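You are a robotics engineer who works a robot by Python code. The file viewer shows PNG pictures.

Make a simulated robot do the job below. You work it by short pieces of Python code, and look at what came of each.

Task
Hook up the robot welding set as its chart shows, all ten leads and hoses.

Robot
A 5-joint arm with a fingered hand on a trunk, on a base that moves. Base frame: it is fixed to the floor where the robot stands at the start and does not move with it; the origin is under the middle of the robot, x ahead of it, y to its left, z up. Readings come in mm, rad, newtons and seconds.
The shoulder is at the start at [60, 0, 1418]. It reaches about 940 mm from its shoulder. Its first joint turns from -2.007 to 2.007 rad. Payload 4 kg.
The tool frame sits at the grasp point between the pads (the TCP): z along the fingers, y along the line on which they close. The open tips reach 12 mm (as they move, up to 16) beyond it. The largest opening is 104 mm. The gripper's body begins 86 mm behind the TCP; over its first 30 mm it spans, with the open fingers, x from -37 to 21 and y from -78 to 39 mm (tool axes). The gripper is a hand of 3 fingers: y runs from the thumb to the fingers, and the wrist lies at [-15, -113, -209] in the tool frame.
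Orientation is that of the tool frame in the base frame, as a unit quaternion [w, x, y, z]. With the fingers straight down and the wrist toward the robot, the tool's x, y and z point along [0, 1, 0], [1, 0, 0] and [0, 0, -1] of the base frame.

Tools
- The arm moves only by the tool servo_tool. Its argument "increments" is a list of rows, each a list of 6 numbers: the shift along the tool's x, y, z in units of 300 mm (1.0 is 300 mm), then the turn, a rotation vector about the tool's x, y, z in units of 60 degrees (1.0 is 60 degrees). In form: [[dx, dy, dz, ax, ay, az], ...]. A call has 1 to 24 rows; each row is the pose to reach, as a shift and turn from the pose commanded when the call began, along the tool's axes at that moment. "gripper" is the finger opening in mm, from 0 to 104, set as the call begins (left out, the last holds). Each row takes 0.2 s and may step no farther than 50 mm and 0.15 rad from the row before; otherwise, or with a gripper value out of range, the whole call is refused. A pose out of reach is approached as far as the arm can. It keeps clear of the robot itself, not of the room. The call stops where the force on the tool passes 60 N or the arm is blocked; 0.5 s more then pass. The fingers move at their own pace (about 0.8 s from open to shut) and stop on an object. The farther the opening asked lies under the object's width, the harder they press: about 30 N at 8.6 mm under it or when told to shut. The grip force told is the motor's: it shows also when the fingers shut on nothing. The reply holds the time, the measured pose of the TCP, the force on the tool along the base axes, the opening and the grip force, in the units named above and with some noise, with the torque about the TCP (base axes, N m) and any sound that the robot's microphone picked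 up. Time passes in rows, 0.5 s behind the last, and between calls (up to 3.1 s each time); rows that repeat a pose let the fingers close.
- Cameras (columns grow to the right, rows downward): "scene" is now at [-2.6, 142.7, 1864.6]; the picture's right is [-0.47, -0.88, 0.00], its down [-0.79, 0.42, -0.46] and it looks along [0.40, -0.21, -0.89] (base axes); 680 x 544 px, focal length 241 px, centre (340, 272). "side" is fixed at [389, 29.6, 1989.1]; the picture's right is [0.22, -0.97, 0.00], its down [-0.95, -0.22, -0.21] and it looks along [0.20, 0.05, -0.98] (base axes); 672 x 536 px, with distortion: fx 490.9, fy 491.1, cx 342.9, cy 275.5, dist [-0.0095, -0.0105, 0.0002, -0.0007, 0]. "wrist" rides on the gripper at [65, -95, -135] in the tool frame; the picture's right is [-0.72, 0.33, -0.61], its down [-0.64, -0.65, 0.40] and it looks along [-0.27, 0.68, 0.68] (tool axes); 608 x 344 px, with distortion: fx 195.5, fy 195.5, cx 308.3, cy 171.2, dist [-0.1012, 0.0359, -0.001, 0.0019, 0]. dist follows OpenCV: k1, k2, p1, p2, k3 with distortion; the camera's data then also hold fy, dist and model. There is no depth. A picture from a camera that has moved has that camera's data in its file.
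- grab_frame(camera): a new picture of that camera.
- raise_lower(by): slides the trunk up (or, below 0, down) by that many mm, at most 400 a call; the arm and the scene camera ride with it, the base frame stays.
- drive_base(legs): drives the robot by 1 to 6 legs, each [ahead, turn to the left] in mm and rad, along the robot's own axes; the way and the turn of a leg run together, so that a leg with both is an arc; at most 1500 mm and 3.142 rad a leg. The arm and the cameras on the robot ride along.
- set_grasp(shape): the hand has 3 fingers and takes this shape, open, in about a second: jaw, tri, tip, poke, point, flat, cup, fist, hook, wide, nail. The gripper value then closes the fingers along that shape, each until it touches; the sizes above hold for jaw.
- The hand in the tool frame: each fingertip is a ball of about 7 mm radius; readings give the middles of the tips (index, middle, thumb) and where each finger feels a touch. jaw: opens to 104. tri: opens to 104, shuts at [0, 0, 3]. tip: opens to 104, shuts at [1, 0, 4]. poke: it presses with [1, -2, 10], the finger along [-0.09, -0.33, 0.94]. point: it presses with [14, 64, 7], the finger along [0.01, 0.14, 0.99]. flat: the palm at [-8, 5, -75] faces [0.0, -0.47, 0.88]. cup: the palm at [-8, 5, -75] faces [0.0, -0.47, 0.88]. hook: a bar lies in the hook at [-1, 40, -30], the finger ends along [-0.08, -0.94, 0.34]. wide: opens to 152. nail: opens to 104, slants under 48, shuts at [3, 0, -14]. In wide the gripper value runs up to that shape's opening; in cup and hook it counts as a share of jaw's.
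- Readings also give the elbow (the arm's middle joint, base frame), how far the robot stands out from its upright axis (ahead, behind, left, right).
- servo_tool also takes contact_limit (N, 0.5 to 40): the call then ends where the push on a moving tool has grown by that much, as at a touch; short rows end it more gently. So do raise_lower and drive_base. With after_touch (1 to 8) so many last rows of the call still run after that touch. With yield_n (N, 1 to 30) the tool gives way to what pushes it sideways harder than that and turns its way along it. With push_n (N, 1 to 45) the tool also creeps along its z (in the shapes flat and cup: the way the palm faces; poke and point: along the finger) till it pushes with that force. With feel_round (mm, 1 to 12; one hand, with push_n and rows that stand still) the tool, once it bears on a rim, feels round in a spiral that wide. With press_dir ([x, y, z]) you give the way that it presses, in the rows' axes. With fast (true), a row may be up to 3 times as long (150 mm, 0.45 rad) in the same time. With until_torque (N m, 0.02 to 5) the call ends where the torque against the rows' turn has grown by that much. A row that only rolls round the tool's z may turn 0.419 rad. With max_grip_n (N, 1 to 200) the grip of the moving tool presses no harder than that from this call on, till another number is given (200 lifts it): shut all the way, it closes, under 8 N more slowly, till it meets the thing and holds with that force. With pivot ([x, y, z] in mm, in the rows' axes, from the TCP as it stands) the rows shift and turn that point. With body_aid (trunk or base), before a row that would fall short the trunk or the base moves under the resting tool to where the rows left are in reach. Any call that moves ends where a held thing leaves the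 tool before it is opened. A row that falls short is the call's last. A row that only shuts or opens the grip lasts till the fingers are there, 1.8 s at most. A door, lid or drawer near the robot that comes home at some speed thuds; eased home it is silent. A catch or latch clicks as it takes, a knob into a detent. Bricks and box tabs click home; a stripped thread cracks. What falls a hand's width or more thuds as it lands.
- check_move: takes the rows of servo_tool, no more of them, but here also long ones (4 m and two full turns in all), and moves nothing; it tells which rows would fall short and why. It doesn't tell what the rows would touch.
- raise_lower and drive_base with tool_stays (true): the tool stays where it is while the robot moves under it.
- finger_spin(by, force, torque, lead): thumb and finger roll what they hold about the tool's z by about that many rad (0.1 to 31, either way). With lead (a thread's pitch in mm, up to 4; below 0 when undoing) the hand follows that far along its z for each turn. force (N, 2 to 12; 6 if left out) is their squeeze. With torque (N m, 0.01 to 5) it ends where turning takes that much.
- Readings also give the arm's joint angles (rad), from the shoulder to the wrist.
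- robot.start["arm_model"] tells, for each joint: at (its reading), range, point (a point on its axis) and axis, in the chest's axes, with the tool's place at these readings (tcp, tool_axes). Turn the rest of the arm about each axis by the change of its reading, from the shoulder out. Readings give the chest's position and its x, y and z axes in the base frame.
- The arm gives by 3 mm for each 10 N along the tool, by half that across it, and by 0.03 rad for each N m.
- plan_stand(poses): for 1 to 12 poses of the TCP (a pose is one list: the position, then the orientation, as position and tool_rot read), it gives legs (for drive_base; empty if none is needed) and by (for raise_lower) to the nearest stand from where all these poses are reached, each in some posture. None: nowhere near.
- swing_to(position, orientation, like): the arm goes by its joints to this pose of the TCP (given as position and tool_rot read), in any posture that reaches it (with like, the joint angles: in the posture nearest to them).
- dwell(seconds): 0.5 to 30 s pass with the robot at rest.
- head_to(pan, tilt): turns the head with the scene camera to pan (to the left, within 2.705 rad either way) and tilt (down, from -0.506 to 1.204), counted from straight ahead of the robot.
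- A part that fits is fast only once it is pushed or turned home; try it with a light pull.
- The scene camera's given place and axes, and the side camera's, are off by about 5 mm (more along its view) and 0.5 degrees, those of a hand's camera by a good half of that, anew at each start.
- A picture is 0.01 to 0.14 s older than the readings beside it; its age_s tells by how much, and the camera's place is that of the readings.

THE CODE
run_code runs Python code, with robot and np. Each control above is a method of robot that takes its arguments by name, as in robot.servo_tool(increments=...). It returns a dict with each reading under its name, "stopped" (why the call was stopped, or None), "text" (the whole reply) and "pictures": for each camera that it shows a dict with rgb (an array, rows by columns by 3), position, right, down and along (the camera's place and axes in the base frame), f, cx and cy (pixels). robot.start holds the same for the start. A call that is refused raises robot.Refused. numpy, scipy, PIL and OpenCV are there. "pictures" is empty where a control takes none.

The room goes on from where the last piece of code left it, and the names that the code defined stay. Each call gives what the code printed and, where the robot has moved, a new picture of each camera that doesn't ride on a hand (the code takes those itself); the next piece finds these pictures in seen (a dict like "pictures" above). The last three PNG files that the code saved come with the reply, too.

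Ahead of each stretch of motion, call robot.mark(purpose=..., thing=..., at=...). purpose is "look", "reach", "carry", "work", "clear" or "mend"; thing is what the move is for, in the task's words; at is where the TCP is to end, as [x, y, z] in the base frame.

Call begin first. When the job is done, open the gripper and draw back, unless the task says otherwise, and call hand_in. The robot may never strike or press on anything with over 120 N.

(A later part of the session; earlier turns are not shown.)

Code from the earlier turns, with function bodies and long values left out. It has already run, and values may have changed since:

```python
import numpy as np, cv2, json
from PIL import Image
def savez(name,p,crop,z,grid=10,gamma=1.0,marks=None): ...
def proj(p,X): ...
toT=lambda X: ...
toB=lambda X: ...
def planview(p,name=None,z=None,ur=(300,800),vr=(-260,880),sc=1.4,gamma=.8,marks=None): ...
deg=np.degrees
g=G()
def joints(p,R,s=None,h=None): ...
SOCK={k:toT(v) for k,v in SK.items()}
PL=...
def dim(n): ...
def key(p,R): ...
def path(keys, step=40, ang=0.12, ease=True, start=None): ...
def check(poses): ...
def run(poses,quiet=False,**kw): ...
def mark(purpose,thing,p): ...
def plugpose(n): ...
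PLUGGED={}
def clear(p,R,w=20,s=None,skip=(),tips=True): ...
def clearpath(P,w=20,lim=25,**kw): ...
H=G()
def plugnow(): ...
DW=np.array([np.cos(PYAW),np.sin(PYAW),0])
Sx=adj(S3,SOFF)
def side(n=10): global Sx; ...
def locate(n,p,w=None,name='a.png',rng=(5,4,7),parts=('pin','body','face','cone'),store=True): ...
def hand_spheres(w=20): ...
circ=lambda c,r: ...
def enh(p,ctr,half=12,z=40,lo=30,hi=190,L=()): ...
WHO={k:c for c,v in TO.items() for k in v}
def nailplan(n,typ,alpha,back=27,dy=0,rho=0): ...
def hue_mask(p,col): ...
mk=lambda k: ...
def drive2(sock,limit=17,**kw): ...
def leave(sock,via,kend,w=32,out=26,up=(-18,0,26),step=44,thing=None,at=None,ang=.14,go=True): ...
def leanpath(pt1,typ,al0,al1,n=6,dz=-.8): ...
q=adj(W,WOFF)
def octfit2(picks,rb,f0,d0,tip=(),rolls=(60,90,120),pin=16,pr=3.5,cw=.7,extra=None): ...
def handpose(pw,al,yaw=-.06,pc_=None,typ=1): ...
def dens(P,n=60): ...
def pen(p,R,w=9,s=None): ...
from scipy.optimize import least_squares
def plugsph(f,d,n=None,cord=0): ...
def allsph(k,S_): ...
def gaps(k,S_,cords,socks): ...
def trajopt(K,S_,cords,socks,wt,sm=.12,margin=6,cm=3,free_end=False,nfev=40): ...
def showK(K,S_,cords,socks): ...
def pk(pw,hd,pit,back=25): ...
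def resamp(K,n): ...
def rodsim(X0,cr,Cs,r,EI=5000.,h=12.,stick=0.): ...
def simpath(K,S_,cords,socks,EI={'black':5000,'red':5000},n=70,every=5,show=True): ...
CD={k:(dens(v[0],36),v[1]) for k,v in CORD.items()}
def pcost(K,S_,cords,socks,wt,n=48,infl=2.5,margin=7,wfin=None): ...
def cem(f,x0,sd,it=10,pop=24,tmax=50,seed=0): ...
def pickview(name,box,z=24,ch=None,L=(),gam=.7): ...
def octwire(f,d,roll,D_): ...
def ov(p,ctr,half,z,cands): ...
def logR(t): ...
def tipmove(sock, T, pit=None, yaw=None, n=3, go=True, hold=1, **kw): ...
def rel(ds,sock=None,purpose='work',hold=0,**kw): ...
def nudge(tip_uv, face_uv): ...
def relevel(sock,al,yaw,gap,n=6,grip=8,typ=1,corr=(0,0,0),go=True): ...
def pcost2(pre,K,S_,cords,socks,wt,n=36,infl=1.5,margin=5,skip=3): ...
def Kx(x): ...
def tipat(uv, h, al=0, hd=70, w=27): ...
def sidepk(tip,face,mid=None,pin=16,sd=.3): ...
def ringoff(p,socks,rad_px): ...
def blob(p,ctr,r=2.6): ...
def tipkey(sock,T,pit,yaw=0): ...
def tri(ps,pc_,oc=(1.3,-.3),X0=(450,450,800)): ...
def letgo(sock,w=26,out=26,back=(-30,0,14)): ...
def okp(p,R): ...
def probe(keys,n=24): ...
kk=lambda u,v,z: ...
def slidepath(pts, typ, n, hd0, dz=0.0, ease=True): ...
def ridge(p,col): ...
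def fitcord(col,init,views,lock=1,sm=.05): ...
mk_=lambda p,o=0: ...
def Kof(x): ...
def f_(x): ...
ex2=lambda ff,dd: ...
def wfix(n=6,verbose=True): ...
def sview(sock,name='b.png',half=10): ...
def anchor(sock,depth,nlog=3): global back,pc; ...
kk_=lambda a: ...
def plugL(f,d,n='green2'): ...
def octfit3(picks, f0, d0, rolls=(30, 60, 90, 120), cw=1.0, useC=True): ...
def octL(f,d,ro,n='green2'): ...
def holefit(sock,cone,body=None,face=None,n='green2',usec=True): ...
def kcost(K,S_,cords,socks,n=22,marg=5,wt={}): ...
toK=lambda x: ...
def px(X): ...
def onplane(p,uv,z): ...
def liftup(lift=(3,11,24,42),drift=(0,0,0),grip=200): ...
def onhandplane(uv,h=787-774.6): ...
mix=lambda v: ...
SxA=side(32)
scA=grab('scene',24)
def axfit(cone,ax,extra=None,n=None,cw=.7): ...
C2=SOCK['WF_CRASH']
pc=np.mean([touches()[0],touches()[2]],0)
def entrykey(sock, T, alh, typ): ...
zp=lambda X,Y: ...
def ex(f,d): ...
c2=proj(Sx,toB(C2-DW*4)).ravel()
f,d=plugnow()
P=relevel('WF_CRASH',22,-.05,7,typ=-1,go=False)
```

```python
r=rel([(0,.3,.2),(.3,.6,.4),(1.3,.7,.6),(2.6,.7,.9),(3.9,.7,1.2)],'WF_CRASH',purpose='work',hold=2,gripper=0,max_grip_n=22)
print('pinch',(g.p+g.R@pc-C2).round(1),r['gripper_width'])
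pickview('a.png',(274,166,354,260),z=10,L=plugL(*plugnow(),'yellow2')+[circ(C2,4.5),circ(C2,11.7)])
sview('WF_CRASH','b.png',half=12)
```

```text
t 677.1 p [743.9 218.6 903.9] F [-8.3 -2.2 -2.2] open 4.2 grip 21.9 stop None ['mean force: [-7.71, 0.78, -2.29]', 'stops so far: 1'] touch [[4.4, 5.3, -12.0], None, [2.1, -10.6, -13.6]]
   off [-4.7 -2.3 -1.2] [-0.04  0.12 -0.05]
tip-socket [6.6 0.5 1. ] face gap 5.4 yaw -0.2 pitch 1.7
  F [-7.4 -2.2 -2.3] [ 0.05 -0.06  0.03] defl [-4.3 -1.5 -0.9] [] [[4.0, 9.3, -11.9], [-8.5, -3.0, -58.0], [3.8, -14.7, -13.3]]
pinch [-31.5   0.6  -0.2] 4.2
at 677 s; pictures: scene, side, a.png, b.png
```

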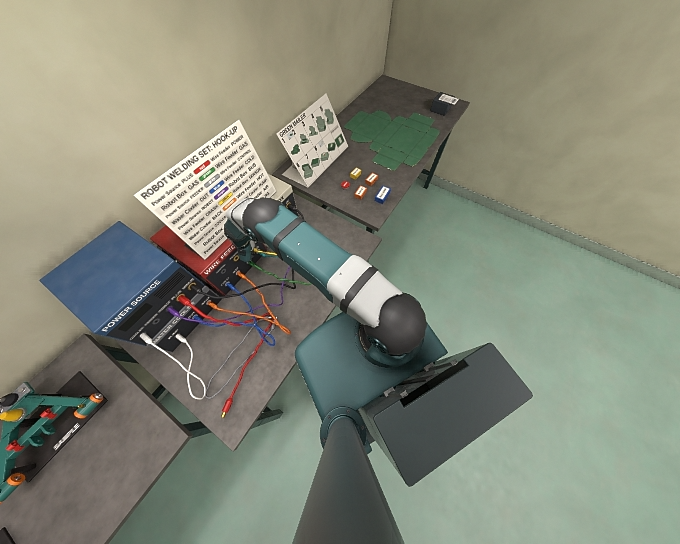

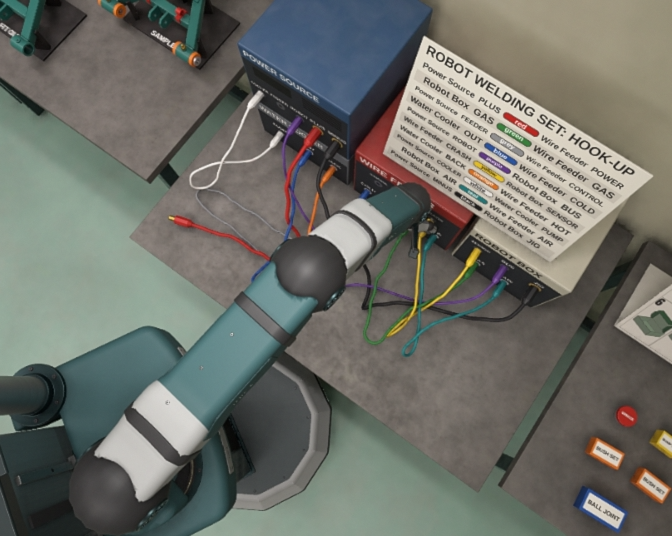

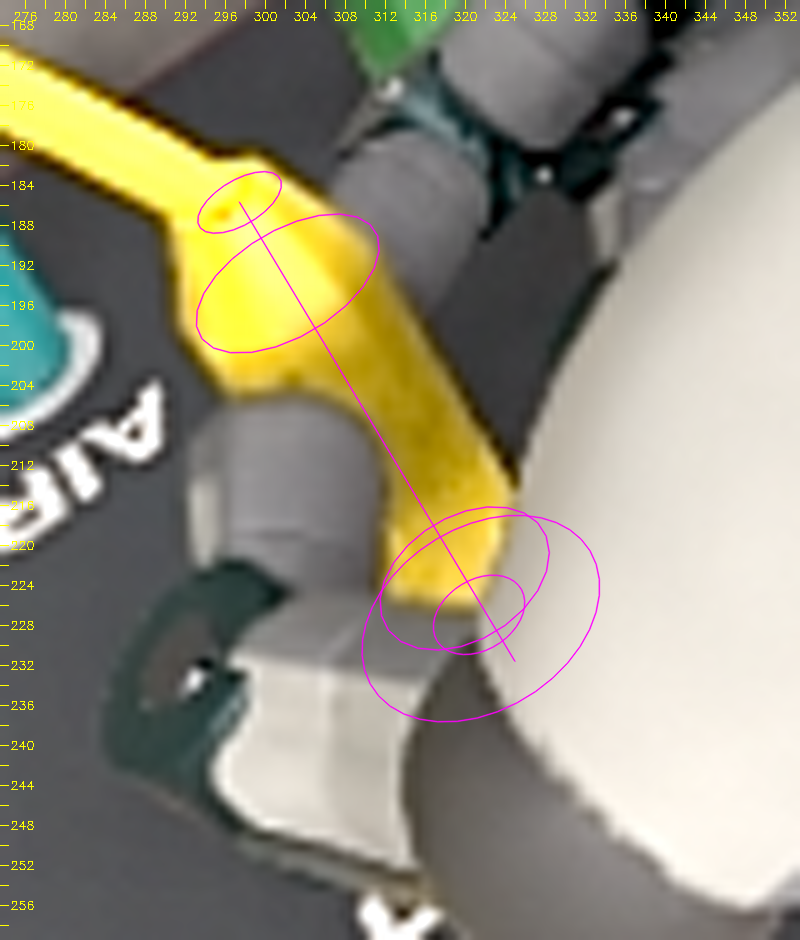

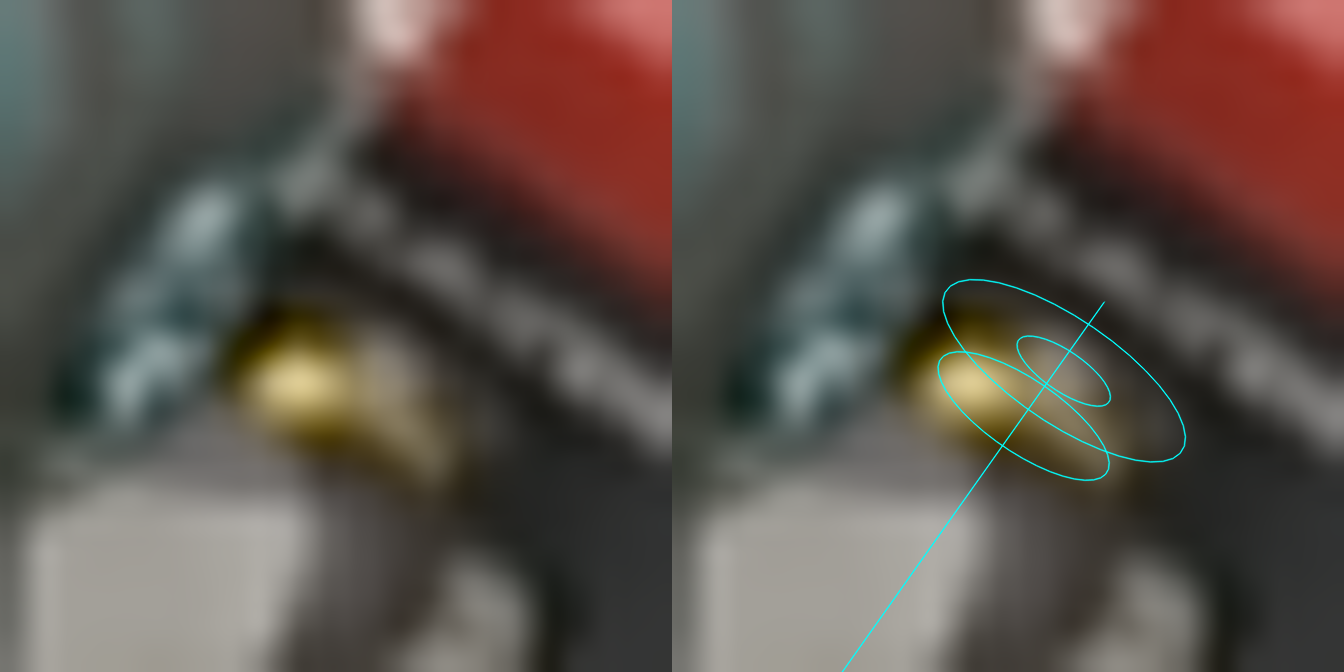

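```python
r=rel([(1.5,-.2,0),(3,-.3,.1),(4.5,-.3,.2),(6,-.3,.4),(7.5,-.3,.6)],'WF_CRASH',purpose='work',hold=2)
print('pinch',(g.p+g.R@pc-C2).round(1),r['gripper_width'])
pickview('a.png',(274,166,354,260),z=10,L=plugL(*plugnow(),'yellow2')+[circ(C2,4.5),circ(C2,11.7)])
```

```text
t 678.8 p [750.2 217.9 905. ] F [-11.3  -1.8  -1.4] open 4.3 grip 22.2 stop None ['mean force: [-11.04, 2.8, -2.09]', 'heard: snap', 'stops so far: 1'] touch [[4.4, 4.3, -11.7], None, [3.2, -10.2, -12.9]]
   off [-5.9 -2.7 -0.7] [ 0.04  0.16 -0.06]
tip-socket [12.1  0.6  1.3] face gap -0.1 yaw -0.2 pitch 1.6
  F [-11.3  -1.6  -2.1] [ 0.   -0.05  0.02] defl [-6.2 -1.2 -1.2] ['heard: snap'] [[4.0, 9.3, -11.9], [-8.5, -3.0, -58.0], [3.8, -15.5, -14.1]]
pinch [-25.9   0.6   0.2] 4.3
at 679 s; pictures: scene, side, a.png
```

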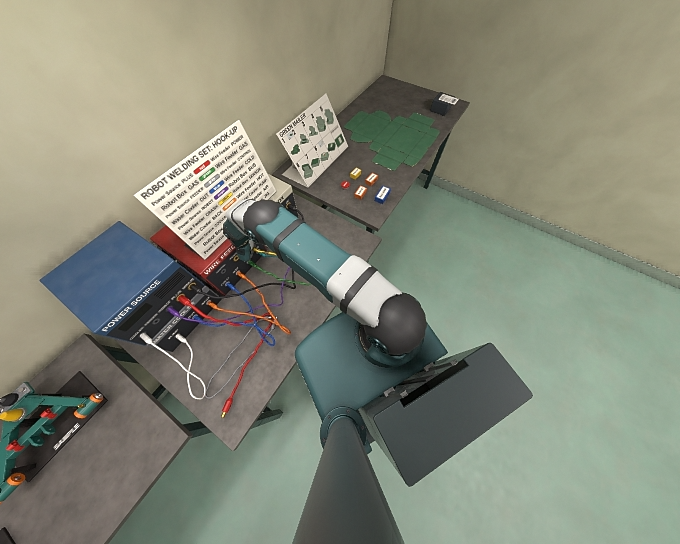

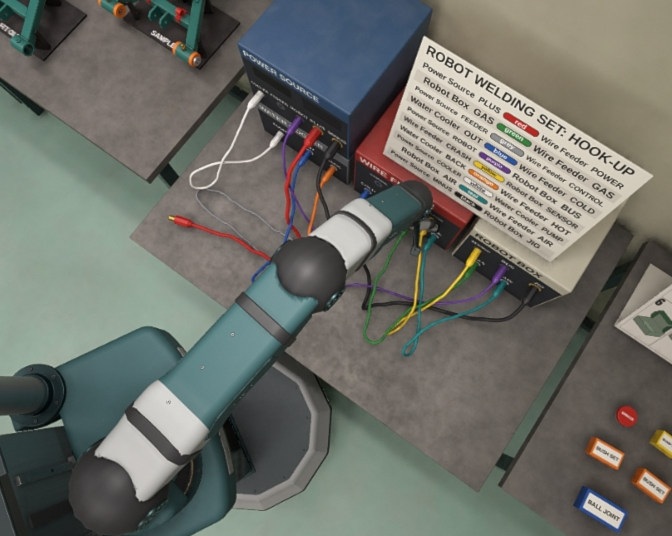

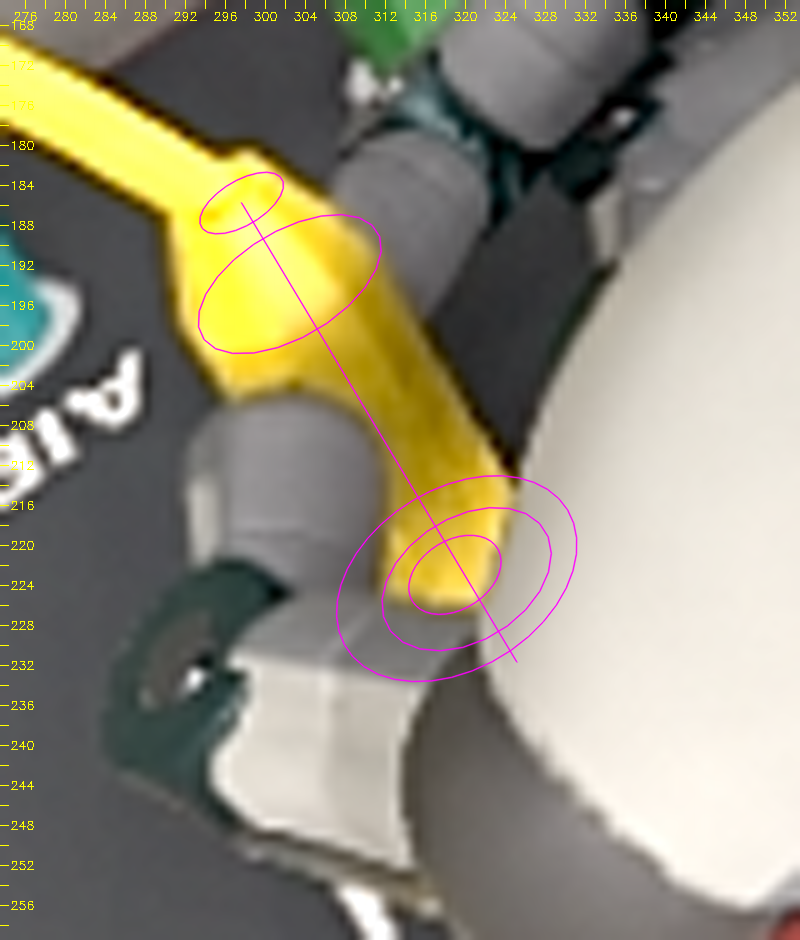

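```python
PLUGGED['WF_CRASH']='yellow2'
planview(SxA,'a.png',ur=(330,790),vr=(270,850),sc=2.4)
planview(SxA,'b.png',ur=(440,620),vr=(340,560),sc=5.5)
savez('c.png',scA,(165,265,305,425),7)
```

```text
at 679 s; pictures: a.png, b.png, c.png
```

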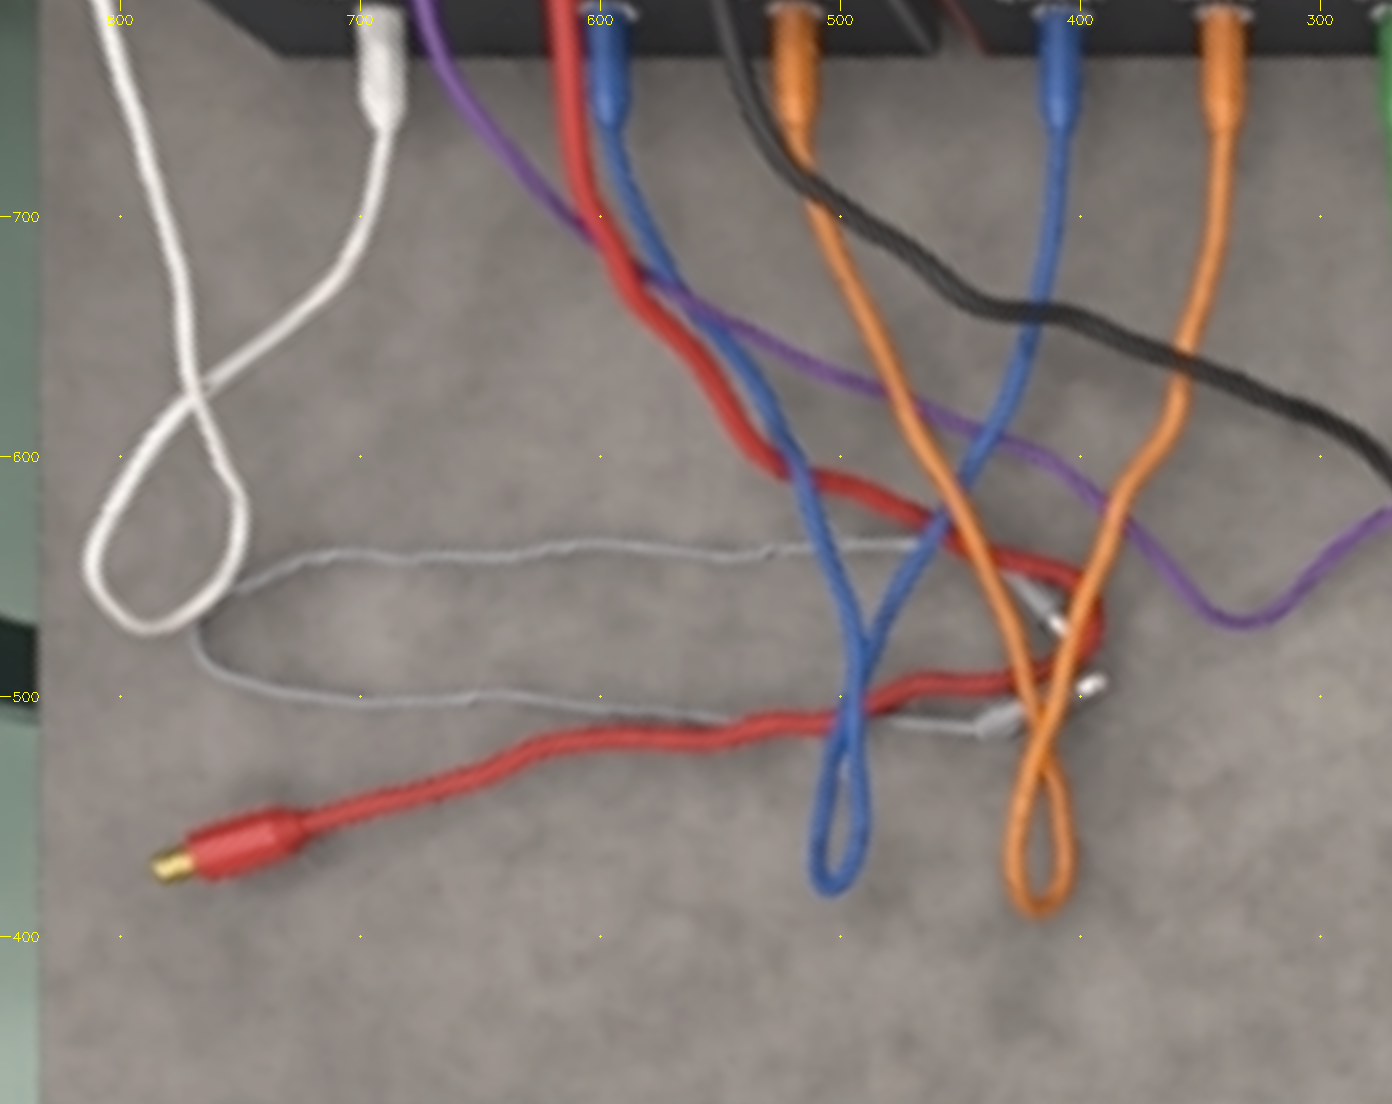

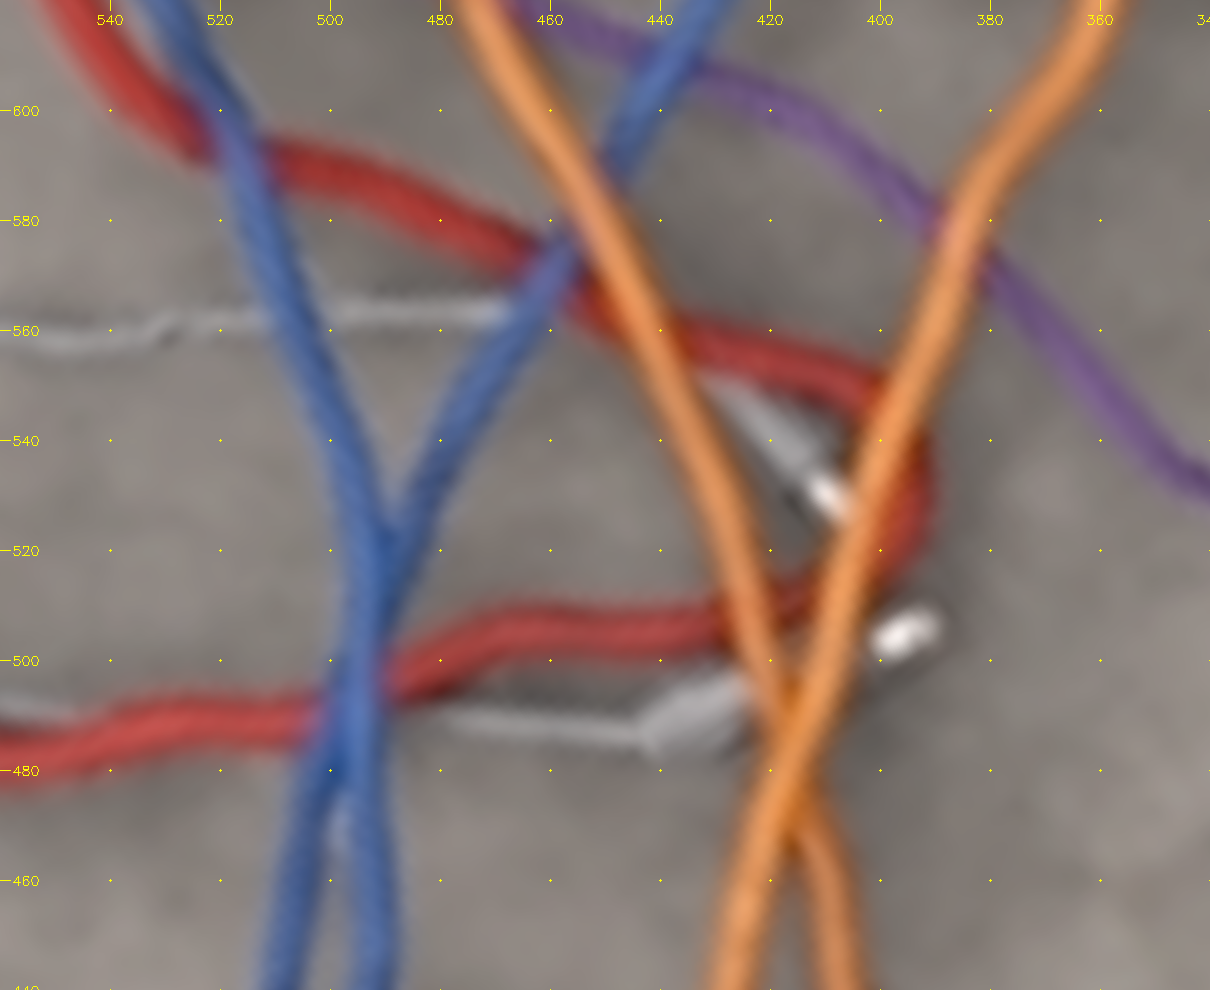

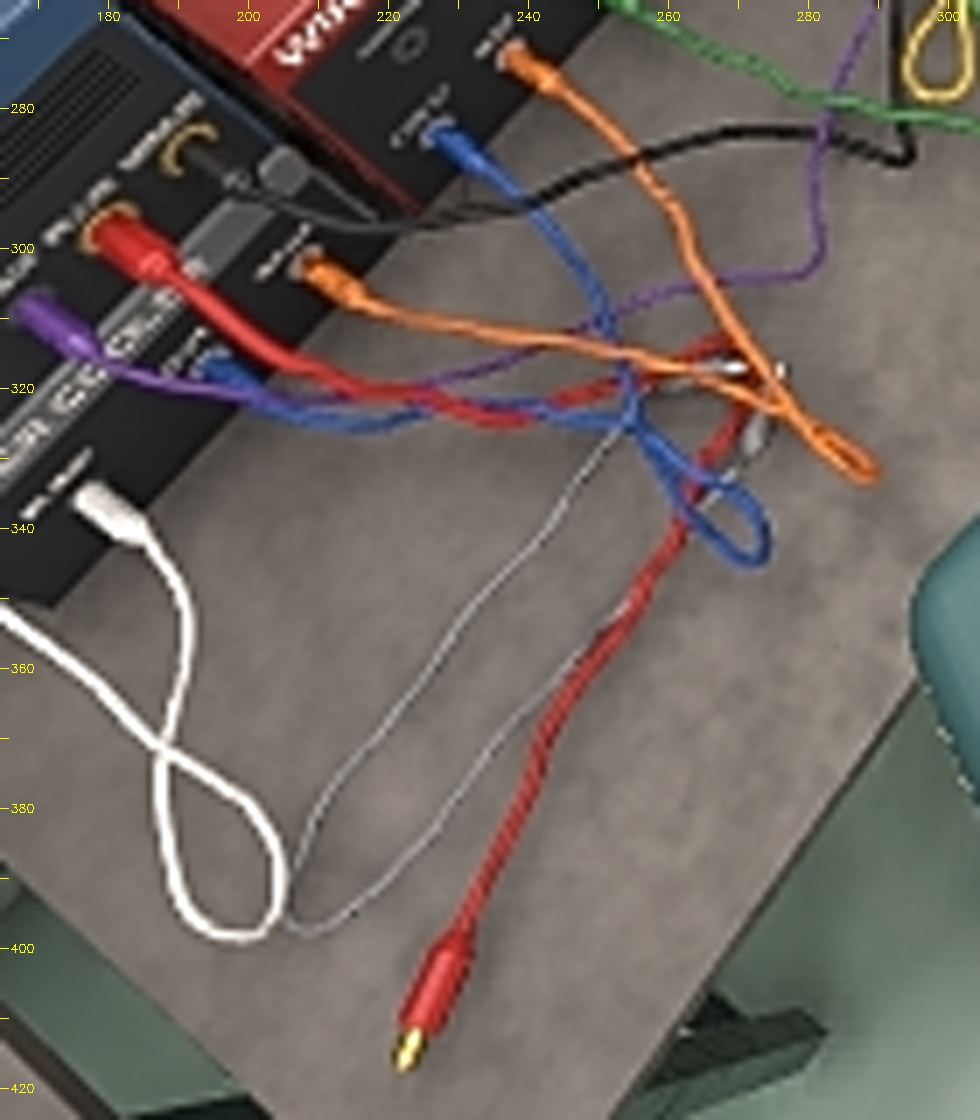

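```python
camS=toT(SxA['position']);print(camS,toT(scA['position']))
def lift3(uv,z):
    p=np.r_[uv,787.];return camS+(p-camS)*(camS[2]-z)/(camS[2]-787)
def tri2(uv,pc_,oc=(1.3,-.3)):
    o=least_squares(lambda z:proj(scA,toB(lift3(uv,z[0]))).ravel()+oc-pc_,[820.]);return lift3(uv,o.x[0]).round().astype(int).tolist(),o.fun.round(1).tolist()
zz=lambda X,Y:(165+X/7-.5,265+Y/7-.5)
print('white apex',tri2((527,787),zz(250,938)),'cross',tri2((625,771),zz(165,748)))
print('blue apex',tri2((420,503),zz(762,558)),'orange apex',tri2((411,416),zz(876,476)),'red apex',tri2((530,394),zz(752,356)),'red plug',tri2((432,768),zz(417,1030)))
```

```text
[ 349.725  175.105 1991.488] [ 107.618  481.798 1796.5  ]
white apex ([522, 769, 823], [0.4, -0.0]) cross ([602, 721, 888], [-2.4, 0.2])
blue apex ([415, 482, 866], [-0.3, 0.0]) orange apex ([410, 411, 813], [-0.7, 0.1]) red apex ([530, 395, 784], [-1.1, 0.1]) red plug ([431, 759, 805], [-1.3, 0.1])
at 679 s; pictures: none, as the robot has not moved
```

```python
_hm0=hue_mask
def hue_mask(p,col):
    if col=='white':
        I=p['rgb'].astype(float);return (I.min(2)>(175 if p['rgb'].shape[1]==672 else 185))
    if col=='black':return p['rgb'].max(2)<(72 if p['rgb'].shape[1]==672 else 66)
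    return _hm0(p,col)
V=[(SxA,np.zeros(2)),(scA,np.array([1.3,-.3]))]
L3=lambda pts:[tuple(lift3(p[:2],p[2])) for p in pts]
init={'redP':('red',4.3,[(721,544,984)]+L3([(740,613,965),(700,603,930),(665,583,895),(630,553,860),(597,530,830),(585,490,808),(562,445,797),(548,402,788),(530,393,785),(510,415,785),(504,465,785),(490,510,788),(483,570,785),(475,635,785),(456,690,785),(447,724,788)])),
'purpleP':('purple',2.6,[(722,594,984)]+L3([(750,660,965),(715,630,935),(680,585,900),(650,535,865),(628,480,835),(600,415,808),(562,370,792),(532,335,784)])),
'blackP':('black',4.3,[(721,491,984)]+L3([(745,535,965),(710,505,930),(680,470,895),(660,420,868),(640,355,845),(615,295,820),(570,255,800),(527,238,786)])),
'blue':('blue',3.2,[(722,579,839)]+L3([(690,580,838),(640,545,840),(590,518,842),(520,492,848),(450,488,860),(420,503,866),(450,511,858),(500,496,845),(560,468,835),(625,430,832),(680,415,833)])+[(722,399,834)]),
'orange':('orange',3.2,[(722,504,839)]+L3([(680,495,842),(610,465,845),(540,432,835),(480,416,822),(430,404,815),(411,416,813),(435,428,816),(490,412,826),(560,392,835),(620,360,835),(680,345,834)])+[(722,334,834)]),
'white':('white',2.6,[(722,704,984)]+L3([(750,793,965),(690,777,920),(625,770,875),(575,750,840),(527,787,823),(560,812,825),(610,785,832),(660,720,838),(700,697,839)])+[(722,669,839)])}
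for k,(col,cr,pts) in init.items():CD[k]=(fitcord(col,pts,V),cr)
def showcords(p,crop,z,name,o=(0,0),ks=None):
    im=savez(None,p,crop,z).copy()
    for k in (ks or CD):cv2.polylines(im,[((proj(p,toB(CD[k][0]))+o-[crop[0],crop[1]]+.5)*z).astype(np.int32)],False,(0,255,255),1,cv2.LINE_AA)
    Image.fromarray(im).save(name)
showcords(scA,(150,255,305,425),6,'a.png',(1.3,-.3),init);showcords(SxA,(160,80,420,330),4,'b.png',ks=init)
```

```text
red [[721, 544, 984], [689, 541, 980], [664, 543, 964], [641, 537, 946], [624, 530, 923], [609, 519, 893], [591, 513, 865], [579, 487, 840], [573, 468, 828], [558, 437, 812], [552, 411, 797], [538, 394, 787], [512, 417, 784], [505, 446, 785], [501, 474, 783], [489, 515, 784], [484, 546, 785], [482, 575, 784], [482, 605, 783], [475, 636, 780], [462, 669, 780], [452, 705, 783]]
purple [[722, 594, 984], [690, 584, 973], [679, 578, 956], [660, 562, 931], [641, 537, 898], [628, 510, 872], [621, 490, 856], [611, 462, 839], [601, 428, 823], [591, 405, 812], [569, 380, 802], [538, 348, 792]]
black [[721, 491, 984], [684, 482, 969], [665, 469, 956], [648, 442, 949], [630, 417, 935], [625, 389, 916], [621, 363, 899], [614, 338, 883], [607, 311, 861], [599, 285, 835], [579, 262, 812], [546, 246, 795]]
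blue [[722, 579, 839], [690, 566, 848], [668, 555, 853], [632, 529, 846], [607, 512, 845], [574, 496, 853], [540, 479, 869], [512, 469, 872], [487, 471, 875], [446, 467, 877], [417, 478, 870], [436, 488, 861], [478, 479, 858], [512, 469, 852], [534, 464, 838], [570, 443, 836], [609, 419, 841], [627, 412, 839], [662, 404, 841], [711, 397, 846]]
orange [[722, 504, 839], [690, 493, 846], [656, 479, 845], [634, 468, 847], [601, 456, 845], [567, 438, 835], [535, 425, 825], [501, 414, 814], [469, 408, 805], [434, 404, 804], [412, 410, 816], [431, 416, 830], [470, 408, 835], [501, 396, 839], [533, 387, 846], [566, 371, 851], [594, 356, 852], [628, 346, 853], [668, 337, 852], [697, 333, 843]]
white [[722, 704, 984], [688, 698, 978], [661, 701, 953], [639, 706, 927], [613, 714, 902], [591, 719, 878], [572, 720, 854], [547, 731, 832], [525, 758, 825], [537, 785, 828], [571, 780, 830], [600, 757, 831], [621, 736, 834], [639, 710, 835], [661, 685, 839], [694, 666, 848]]
at 679 s; pictures: a.png, b.png
```

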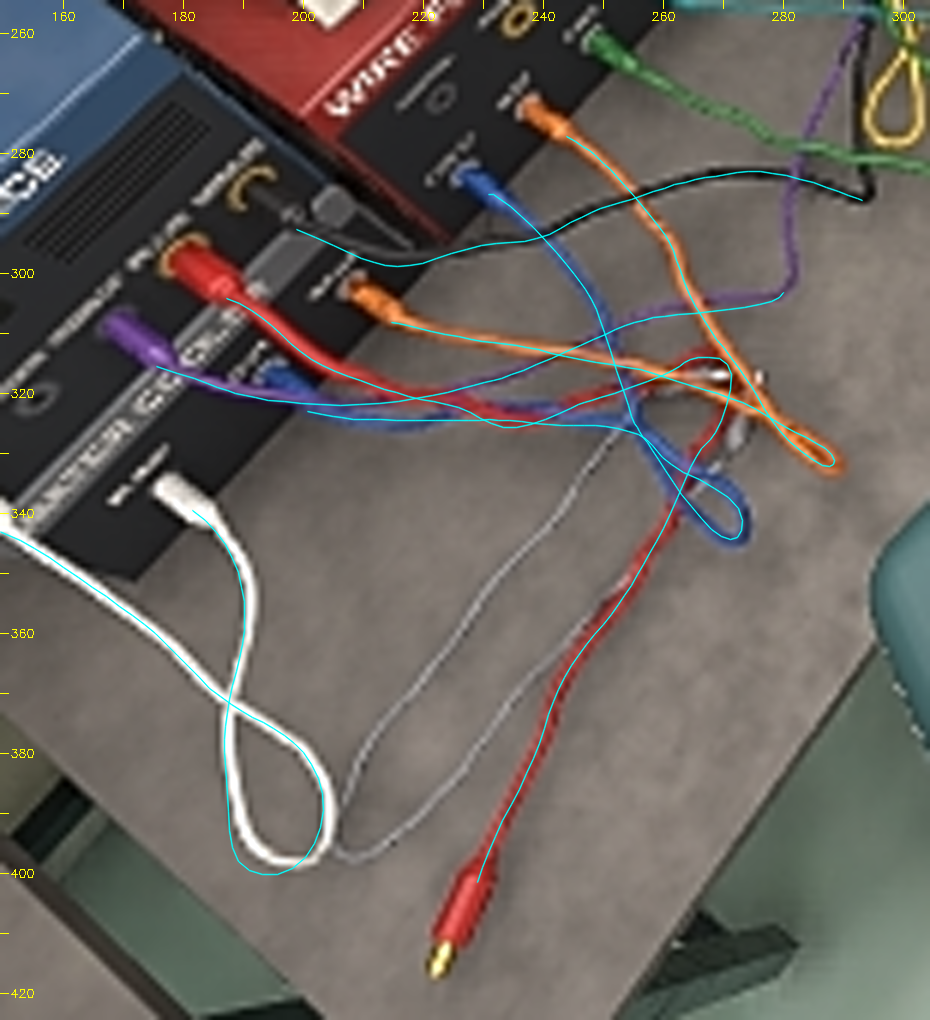

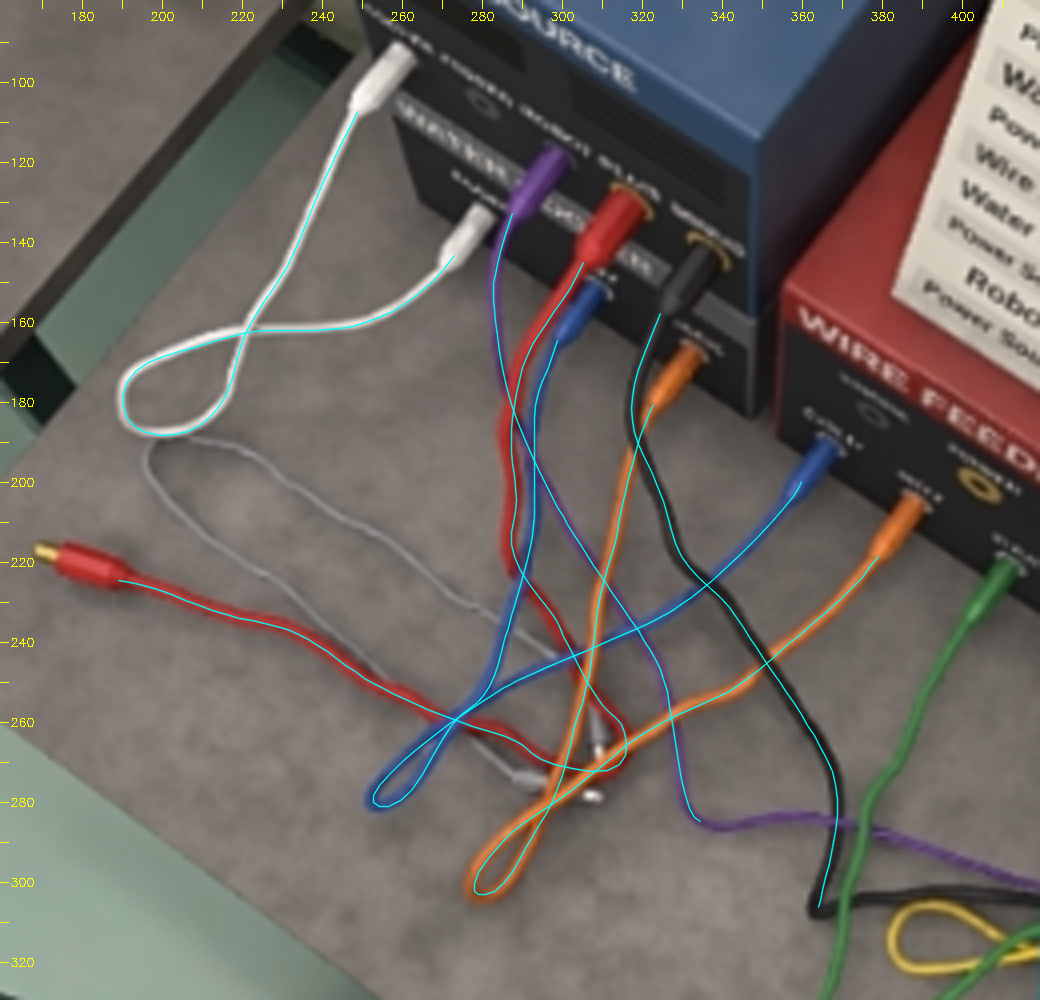

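```python
CD['yellowC']=(dens([(722,223,914),(680,195,893),(640,160,875),(600,130,858),(550,130,830),(500,145,810)],30),2.6)
CD.pop('orangeH',None)
hyp={'WF_POWER':(dens([(721,299,914),(670,315,895),(615,335,880),(570,365,835),(535,390,790)],30),4.3),'WF_CONTROL':(dens([(722,374,914),(670,390,920),(620,410,935),(560,460,900),(500,540,850)],30),2.6)}
def insgap(sock,typ,al,back,gap,extra=(),yaw=-.08,s=None,lim=14,w=None):
    n=WHO[sock];S_=hand_spheres(2*dim(n)['r']-7 if w is None else w);s0=g.s.copy()
    if s is not None:g.s=np.array(s,float)
    try:
        p_,R_=handpose(SOCK[sock]-DW*(back+gap),al,yaw,pc_=np.array([3,-1.5,-14]),typ=typ);k=key(p_,R_)
        cords=dict(CD);cords.update({e+'c':hyp[e] for e in extra if e in hyp})
        o=gaps(k,S_,cords,[x for x in list(PLUGGED)+list(extra) if x!=sock]);o.pop('panel');c_=clear(p_,R_,2*dim(n)['r']-7);j=joints(p_,R_)
    finally:g.s=s0
    out={n:(int(v.min()),int(np.unravel_index(v.argmin(),v.shape)[0])) for n,v in o.items() if v.min()<lim}
    out.update({n:(int(v[0]),int(v[1])) for n,v in c_.items() if n in('WF','PS','chart','RB','WC') and v[0]<lim})
    return 'D%d q7 %d'%(j['D'],deg(j['q7'])),out
for so,ex in(('WF_POWER',()),('WF_POWER',('WF_CONTROL',)),('WF_CONTROL',()),('WF_CONTROL',('WF_POWER',))):
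    print(so,ex)
    for typ,al in((1,14),(1,22),(1,30),(-1,14),(-1,24),(-1,36)):print('   ',typ,al,insgap(so,typ,al,25,0,ex))
print('FEEDER')
for typ,al in((1,10),(1,20),(1,30),(1,38),(-1,10),(-1,25),(-1,40),(-1,52)):print('   ',typ,al,insgap('PS_FEEDER',typ,al,29,0),insgap('PS_FEEDER',typ,al,29,9)[1])
```

```text
WF_POWER ()
    1 14 ('D633 q7 97', {'yellowC': (11, 5), 'WF_CRASH': (3, 5), 'chart': (11, 33)})
    1 22 ('D612 q7 102', {'yellowC': (9, 5), 'WF_CRASH': (3, 5)})
    1 30 ('D594 q7 108', {'yellowC': (10, 5), 'WF_CRASH': (5, 5)})
    -1 14 ('D662 q7 -102', {'WF': (0, 28)})
    -1 24 ('D633 q7 -108', {'WF': (12, 11)})
    -1 36 ('D603 q7 -116', {})
WF_POWER ('WF_CONTROL',)
    1 14 ('D633 q7 97', {'yellowC': (11, 5), 'WF_CRASH': (3, 5), 'chart': (11, 33)})
    1 22 ('D612 q7 102', {'yellowC': (9, 5), 'WF_CRASH': (3, 5)})
    1 30 ('D594 q7 108', {'yellowC': (10, 5), 'WF_CRASH': (5, 5)})
    -1 14 ('D662 q7 -102', {'WF_CONTROLc': (9, 5), 'WF_CONTROL': (4, 5), 'WF': (0, 28)})
    -1 24 ('D633 q7 -108', {'WF_CONTROLc': (10, 5), 'WF_CONTROL': (6, 5), 'WF': (12, 11)})
    -1 36 ('D603 q7 -116', {'WF_CONTROLc': (10, 14), 'WF_CONTROL': (6, 14)})
WF_CONTROL ()
    1 14 ('D631 q7 104', {'chart': (11, 33)})
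    1 22 ('D611 q7 109', {})
    1 30 ('D593 q7 115', {})
    -1 14 ('D666 q7 -95', {'WF': (1, 28)})
    -1 24 ('D636 q7 -101', {'WF': (12, 11)})
    -1 36 ('D606 q7 -109', {})
WF_CONTROL ('WF_POWER',)
    1 14 ('D631 q7 104', {'WF_POWERc': (9, 5), 'WF_POWER': (0, 5), 'chart': (11, 33)})
    1 22 ('D611 q7 109', {'WF_POWERc': (7, 5), 'WF_POWER': (0, 5)})
    1 30 ('D593 q7 115', {'WF_POWERc': (6, 6), 'WF_POWER': (2, 6)})
    -1 14 ('D666 q7 -95', {'WF': (1, 28)})
    -1 24 ('D636 q7 -101', {'WF': (12, 11)})
    -1 36 ('D606 q7 -109', {})
FEEDER
    1 10 ('D682 q7 125', {'purpleP': (-1, 5), 'PS_ROBOT': (-11, 5), 'PS': (2, 33)}) {'purpleP': (-6, 5), 'PS_ROBOT': (-9, 5), 'PS': (2, 33)}
    1 20 ('D651 q7 132', {'purpleP': (-10, 5), 'PS_ROBOT': (-14, 5), 'PS': (5, 33)}) {'purpleP': (-6, 5), 'PS_ROBOT': (-5, 5), 'PS': (7, 33)}
    1 30 ('D626 q7 140', {'purpleP': (-9, 6), 'PS_ROBOT': (-5, 6)}) {'purpleP': (-7, 6), 'PS_ROBOT': (3, 5)}
    1 38 ('D609 q7 148', {'purpleP': (-8, 7), 'PS_ROBOT': (1, 6)}) {'purpleP': (-5, 7), 'PS_ROBOT': (10, 6)}
    -1 10 ('D736 q7 -71', {'white': (-4, 4), 'PS_COOLER': (-11, 4), 'PS': (-7, 28)}) {'white': (-5, 4), 'PS_COOLER': (-6, 4), 'PS': (1, 28)}
    -1 25 ('D683 q7 -79', {'white': (-4, 4), 'PS_COOLER': (-6, 4)}) {'white': (-6, 4), 'PS_COOLER': (0, 4)}
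    -1 40 ('D639 q7 -87', {'white': (-4, 5), 'PS_COOLER': (0, 4)}) {'white': (-5, 4), 'PS_COOLER': (5, 11)}
    -1 52 ('D612 q7 -94', {'white': (-3, 5), 'PS_COOLER': (5, 12)}) {'white': (-3, 5), 'PS_COOLER': (6, 11)}
at 679 s; pictures: none, as the robot has not moved
```

```python
print('corner',onplane(SxA,(150,181),780).round(),onplane(SxA,(0,66),780).round(),onplane(SxA,(240,70),780).round())
for sv in(327,480,600,700,800):
    print('shoulder v',sv)
    for typ,al in((-1,20),(-1,30),(-1,40),(-1,50),(1,38)):print('   ',typ,al,insgap('PS_FEEDER',typ,al,27,0,s=(100,sv,1350),lim=8))
print(g.s,g.h,deg(g.h),getattr(g,'b',None),[ (k,g.r[k]) for k in g.r if 'stand' in k or 'base' in k or 'reach' in k])
```

```text
corner [476. 892. 780.] [ 495. 1466.  780.] [874. 902. 780.]
shoulder v 327
    -1 20 ('D697 q7 -76', {'white': (-4, 4), 'PS_COOLER': (-9, 4)})
    -1 30 ('D664 q7 -82', {'white': (-3, 4), 'PS_COOLER': (-6, 4)})
    -1 40 ('D636 q7 -87', {'white': (-3, 5), 'PS_COOLER': (-1, 4)})
    -1 50 ('D613 q7 -93', {'white': (-5, 5), 'PS_COOLER': (2, 4)})
    1 38 ('D606 q7 148', {'purpleP': (-8, 7), 'PS_ROBOT': (0, 6)})
shoulder v 480
    -1 20 ('D643 q7 -88', {'white': (-4, 4), 'PS_COOLER': (-9, 4)})
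    -1 30 ('D613 q7 -94', {'white': (-7, 5), 'PS_COOLER': (-5, 4)})
    -1 40 ('D587 q7 -100', {'white': (-7, 5), 'PS_COOLER': (0, 12)})
    -1 50 ('D565 q7 -107', {'white': (-5, 6), 'PS_COOLER': (0, 12)})
    1 38 ('D561 q7 134', {'purpleP': (-8, 6), 'PS_ROBOT': (-1, 6)})
shoulder v 600
    -1 20 ('D621 q7 -98', {'white': (-5, 5), 'PS_COOLER': (-9, 4)})
    -1 30 ('D591 q7 -105', {'white': (-10, 5), 'PS_COOLER': (-4, 4)})
    -1 40 ('D566 q7 -112', {'white': (-8, 6), 'PS_COOLER': (-3, 12)})
    -1 50 ('D546 q7 -120', {'white': (-7, 6), 'PS_COOLER': (-2, 12)})
    1 38 ('D545 q7 122', {'purpleP': (-5, 6), 'PS_ROBOT': (-3, 5)})
shoulder v 700
    -1 20 ('D617 q7 -107', {'white': (-7, 5), 'PS_COOLER': (-9, 5)})
    -1 30 ('D588 q7 -114', {'white': (-9, 5), 'PS_COOLER': (-4, 12)})
    -1 40 ('D563 q7 -122', {'white': (-10, 6), 'PS_COOLER': (-6, 13)})
    -1 50 ('D543 q7 -131', {'white': (-9, 13), 'PS_COOLER': (-2, 13)})
    1 38 ('D547 q7 111', {'purpleP': (-3, 5), 'PS_ROBOT': (-4, 5)})
shoulder v 800
    -1 20 ('D626 q7 -116', {'white': (-8, 5), 'PS_COOLER': (-10, 5)})
    -1 30 ('D597 q7 -124', {'white': (-8, 6), 'PS_COOLER': (-7, 13)})
    -1 40 ('D572 q7 -132', {'white': (-8, 6), 'PS_COOLER': (-9, 13)})
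    -1 50 ('D553 q7 -142', {'white': (-9, 7), 'PS_COOLER': (-3, 13)})
    1 38 ('D562 q7 101', {'purpleP': (-2, 5), 'PS_ROBOT': (-5, 4)})
[  94.112  327.426 1349.942] -0.49943974854786577 -28.615789712867794 None [('stands out', [704.0, 286.0, 326.0, 326.0])]
at 679 s; pictures: none, as the robot has not moved
```

```python
side(24);PL['red2']=(432,767,105)
f,d=locate('red2',Sx,name='b.png');print(PL['red2'])
for al in(14,18,22,26):c,Rg=nailplan('red2',1,al,back=25)
c,Rg=nailplan('red2',1,20,back=25);kg=key(c,Rg)
kc=key(g.cp,g.cR);mix=lambda v:np.r_[v[:3],kc[3:]*(1-v[3])+kg[3:]*v[3]]
ks=[mix((690,245,950,.05)),mix((570,420,990,.45)),mix((470,640,920,.85)),kg+np.r_[0,0,60,0,0],kg]
print(probe(ks))
```

```text
face [432.2 763.5 790.2] heading 109.2 pitch -0.1 rb 10.6 n [55] rms 0.57 sd [0.4 0.4 0.2 0.9 0.5 0.2]
(np.float64(432.2145562325255), np.float64(763.538646355715), np.float64(109.21168579728682))
alpha 14.0 turn 10.2 D557 r410 radial47 j1 76 j2 1.54 j4 1.51 j6 -0.59 roll23 pitch51 TCP [439.8 741.1 774.3]
alpha 18.0 turn 5.5 D555 r404 radial47 j1 76 j2 1.55 j4 1.52 j6 -0.64 roll28 pitch49 TCP [439.4 742.1 774.5]
alpha 22.0 turn 1.2 D554 r397 radial47 j1 75 j2 1.56 j4 1.53 j6 -0.68 roll34 pitch48 TCP [439.2 743.1 774.7]
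alpha 26.0 turn -2.6 D553 r389 radial47 j1 75 j2 1.58 j4 1.53 j6 -0.74 roll39 pitch46 TCP [439.2 744.2 775. ]
alpha 20.0 turn 3.3 D555 r400 radial47 j1 76 j2 1.56 j4 1.52 j6 -0.66 roll31 pitch49 TCP [439.3 742.6 774.6]
ok
at 679 s; pictures: scene, side, b.png
```

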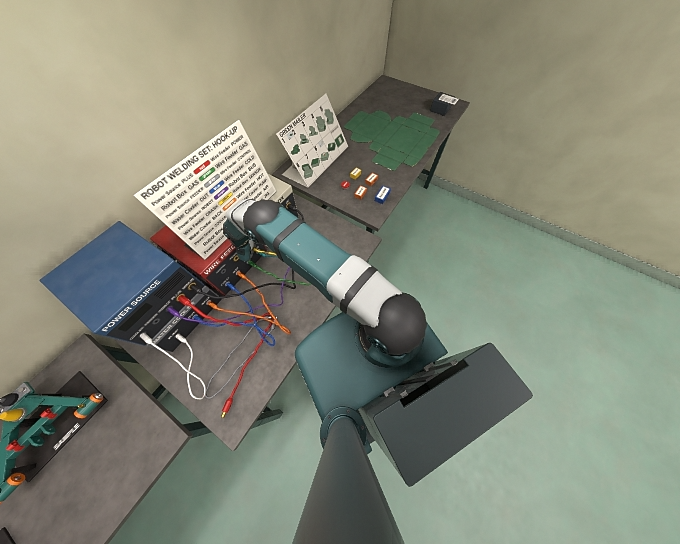

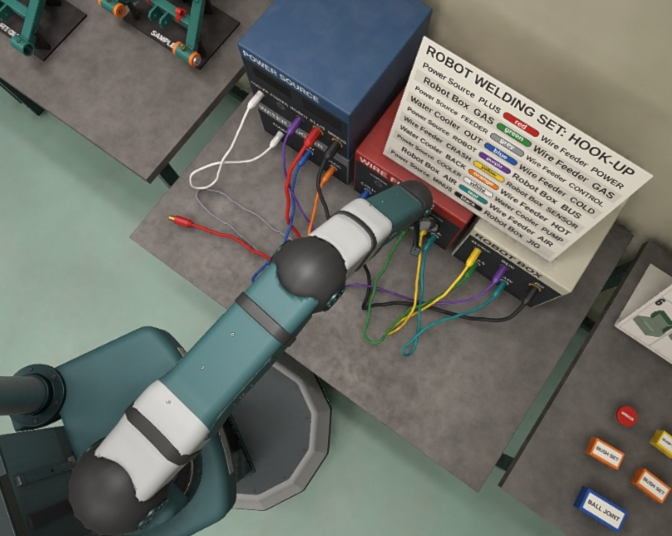

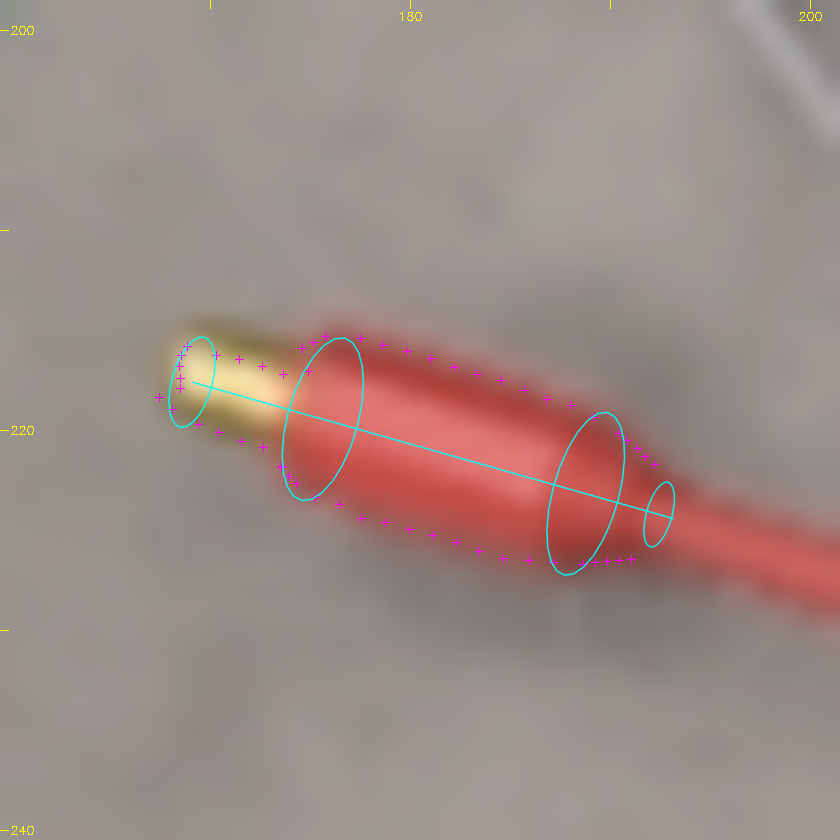

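```python
c,Rg=nailplan('red2',1,17,back=30.5);kg=key(c,Rg)
kc=key(g.cp,g.cR);k0=kc.copy();df=g.p-g.cp;k0[:3]=g.cp+df*[1,.5,.8]-DW*.5;zt=g.cR[:,2]
mix=lambda v:np.r_[v[:3],kc[3:]*(1-v[3])+kg[3:]*v[3]]
ks=[k0+np.r_[-zt*22,0,0],k0+np.r_[-zt*50+[-16,4,10],0,0],mix((640,320,985,.2)),mix((545,470,975,.55)),mix((462,670,905,.9)),kg+np.r_[0,0,52,0,0]]
P=[mk(k0)]*2+path(ks,step=44,ang=.14,start=k0)
S_=hand_spheres(26);m={}
for i,p_ in enumerate(P):
    for n,v in gaps(key(*p_),S_,CD,['WF_AIR','WF_HOT','WF_GAS','WF_CRASH','PS_MINUS']).items():
        if v.min()<m.get(n,(25,))[0]:m[n]=(int(v.min()),i)
print(len(P),m,clearpath(P[3:],26),check(P[:24])[:25])
ok=check(P[:24]).startswith('every') and all(v[0]>3 for k,v in m.items() if v[1]>2)
if ok:
  mark('clear','yellow lead',P[5][0]);run([mk((kc+k0)/2),mk(k0)],quiet=True)
  r=run(P[1:6],gripper=25,quiet=True)
  if not r['stopped']:
    H.n='red2';mark('reach','red lead',c);r=run(P[6:],gripper=36)
    wfix(verbose=False);f,d,hd=plugpose('red2');cc=proj(q,toB(f-12*d)).ravel().astype(int)
    pickview('a.png',(cc[0]-45,cc[1]-35,cc[0]+45,cc[1]+35),z=11,L=plugL(f,d,'red2'));print(r['fingertips'])
```

```text
alpha 17.0 turn 6.1 D554 r403 radial47 j1 75 j2 1.55 j4 1.53 j6 -0.63 roll27 pitch50 TCP [441.3 736.7 774.4]
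21 {'yellowC': (17, 0), 'WF_CRASH': (2, 0), 'panel': (11, 0)} {} every row is in reach
fin
t 679.5 p [749.1 217.9 905.5] F [-2.8 -3.2 -0.9] open 3.8 grip 22.3 stop None ['stops so far: 1'] touch [[4.1, 5.4, -12.4], None, [1.9, -10.9, -13.1]]
t 681.6 p [665.5 291.9 979.8] F [-0.6 -0.4  0. ] open 26.8 grip 0.1 stop None ['stops so far: 1'] touch [None, None, None]
t 684.9 p [440.6 732.9 825.7] F [ 1.  -0.1 -0.1] open 35.0 grip 0.0 stop None ['stops so far: 1'] touch [None, None, None]
   off [-0.7 -3.8 -0.7] [-0.25 -0.14  0.06]
[[1.0, 25.3, -12.9], [-8.9, -4.0, -47.1], [0.9, -24.9, -14.2]]
at 685 s; pictures: scene, side, a.png
```

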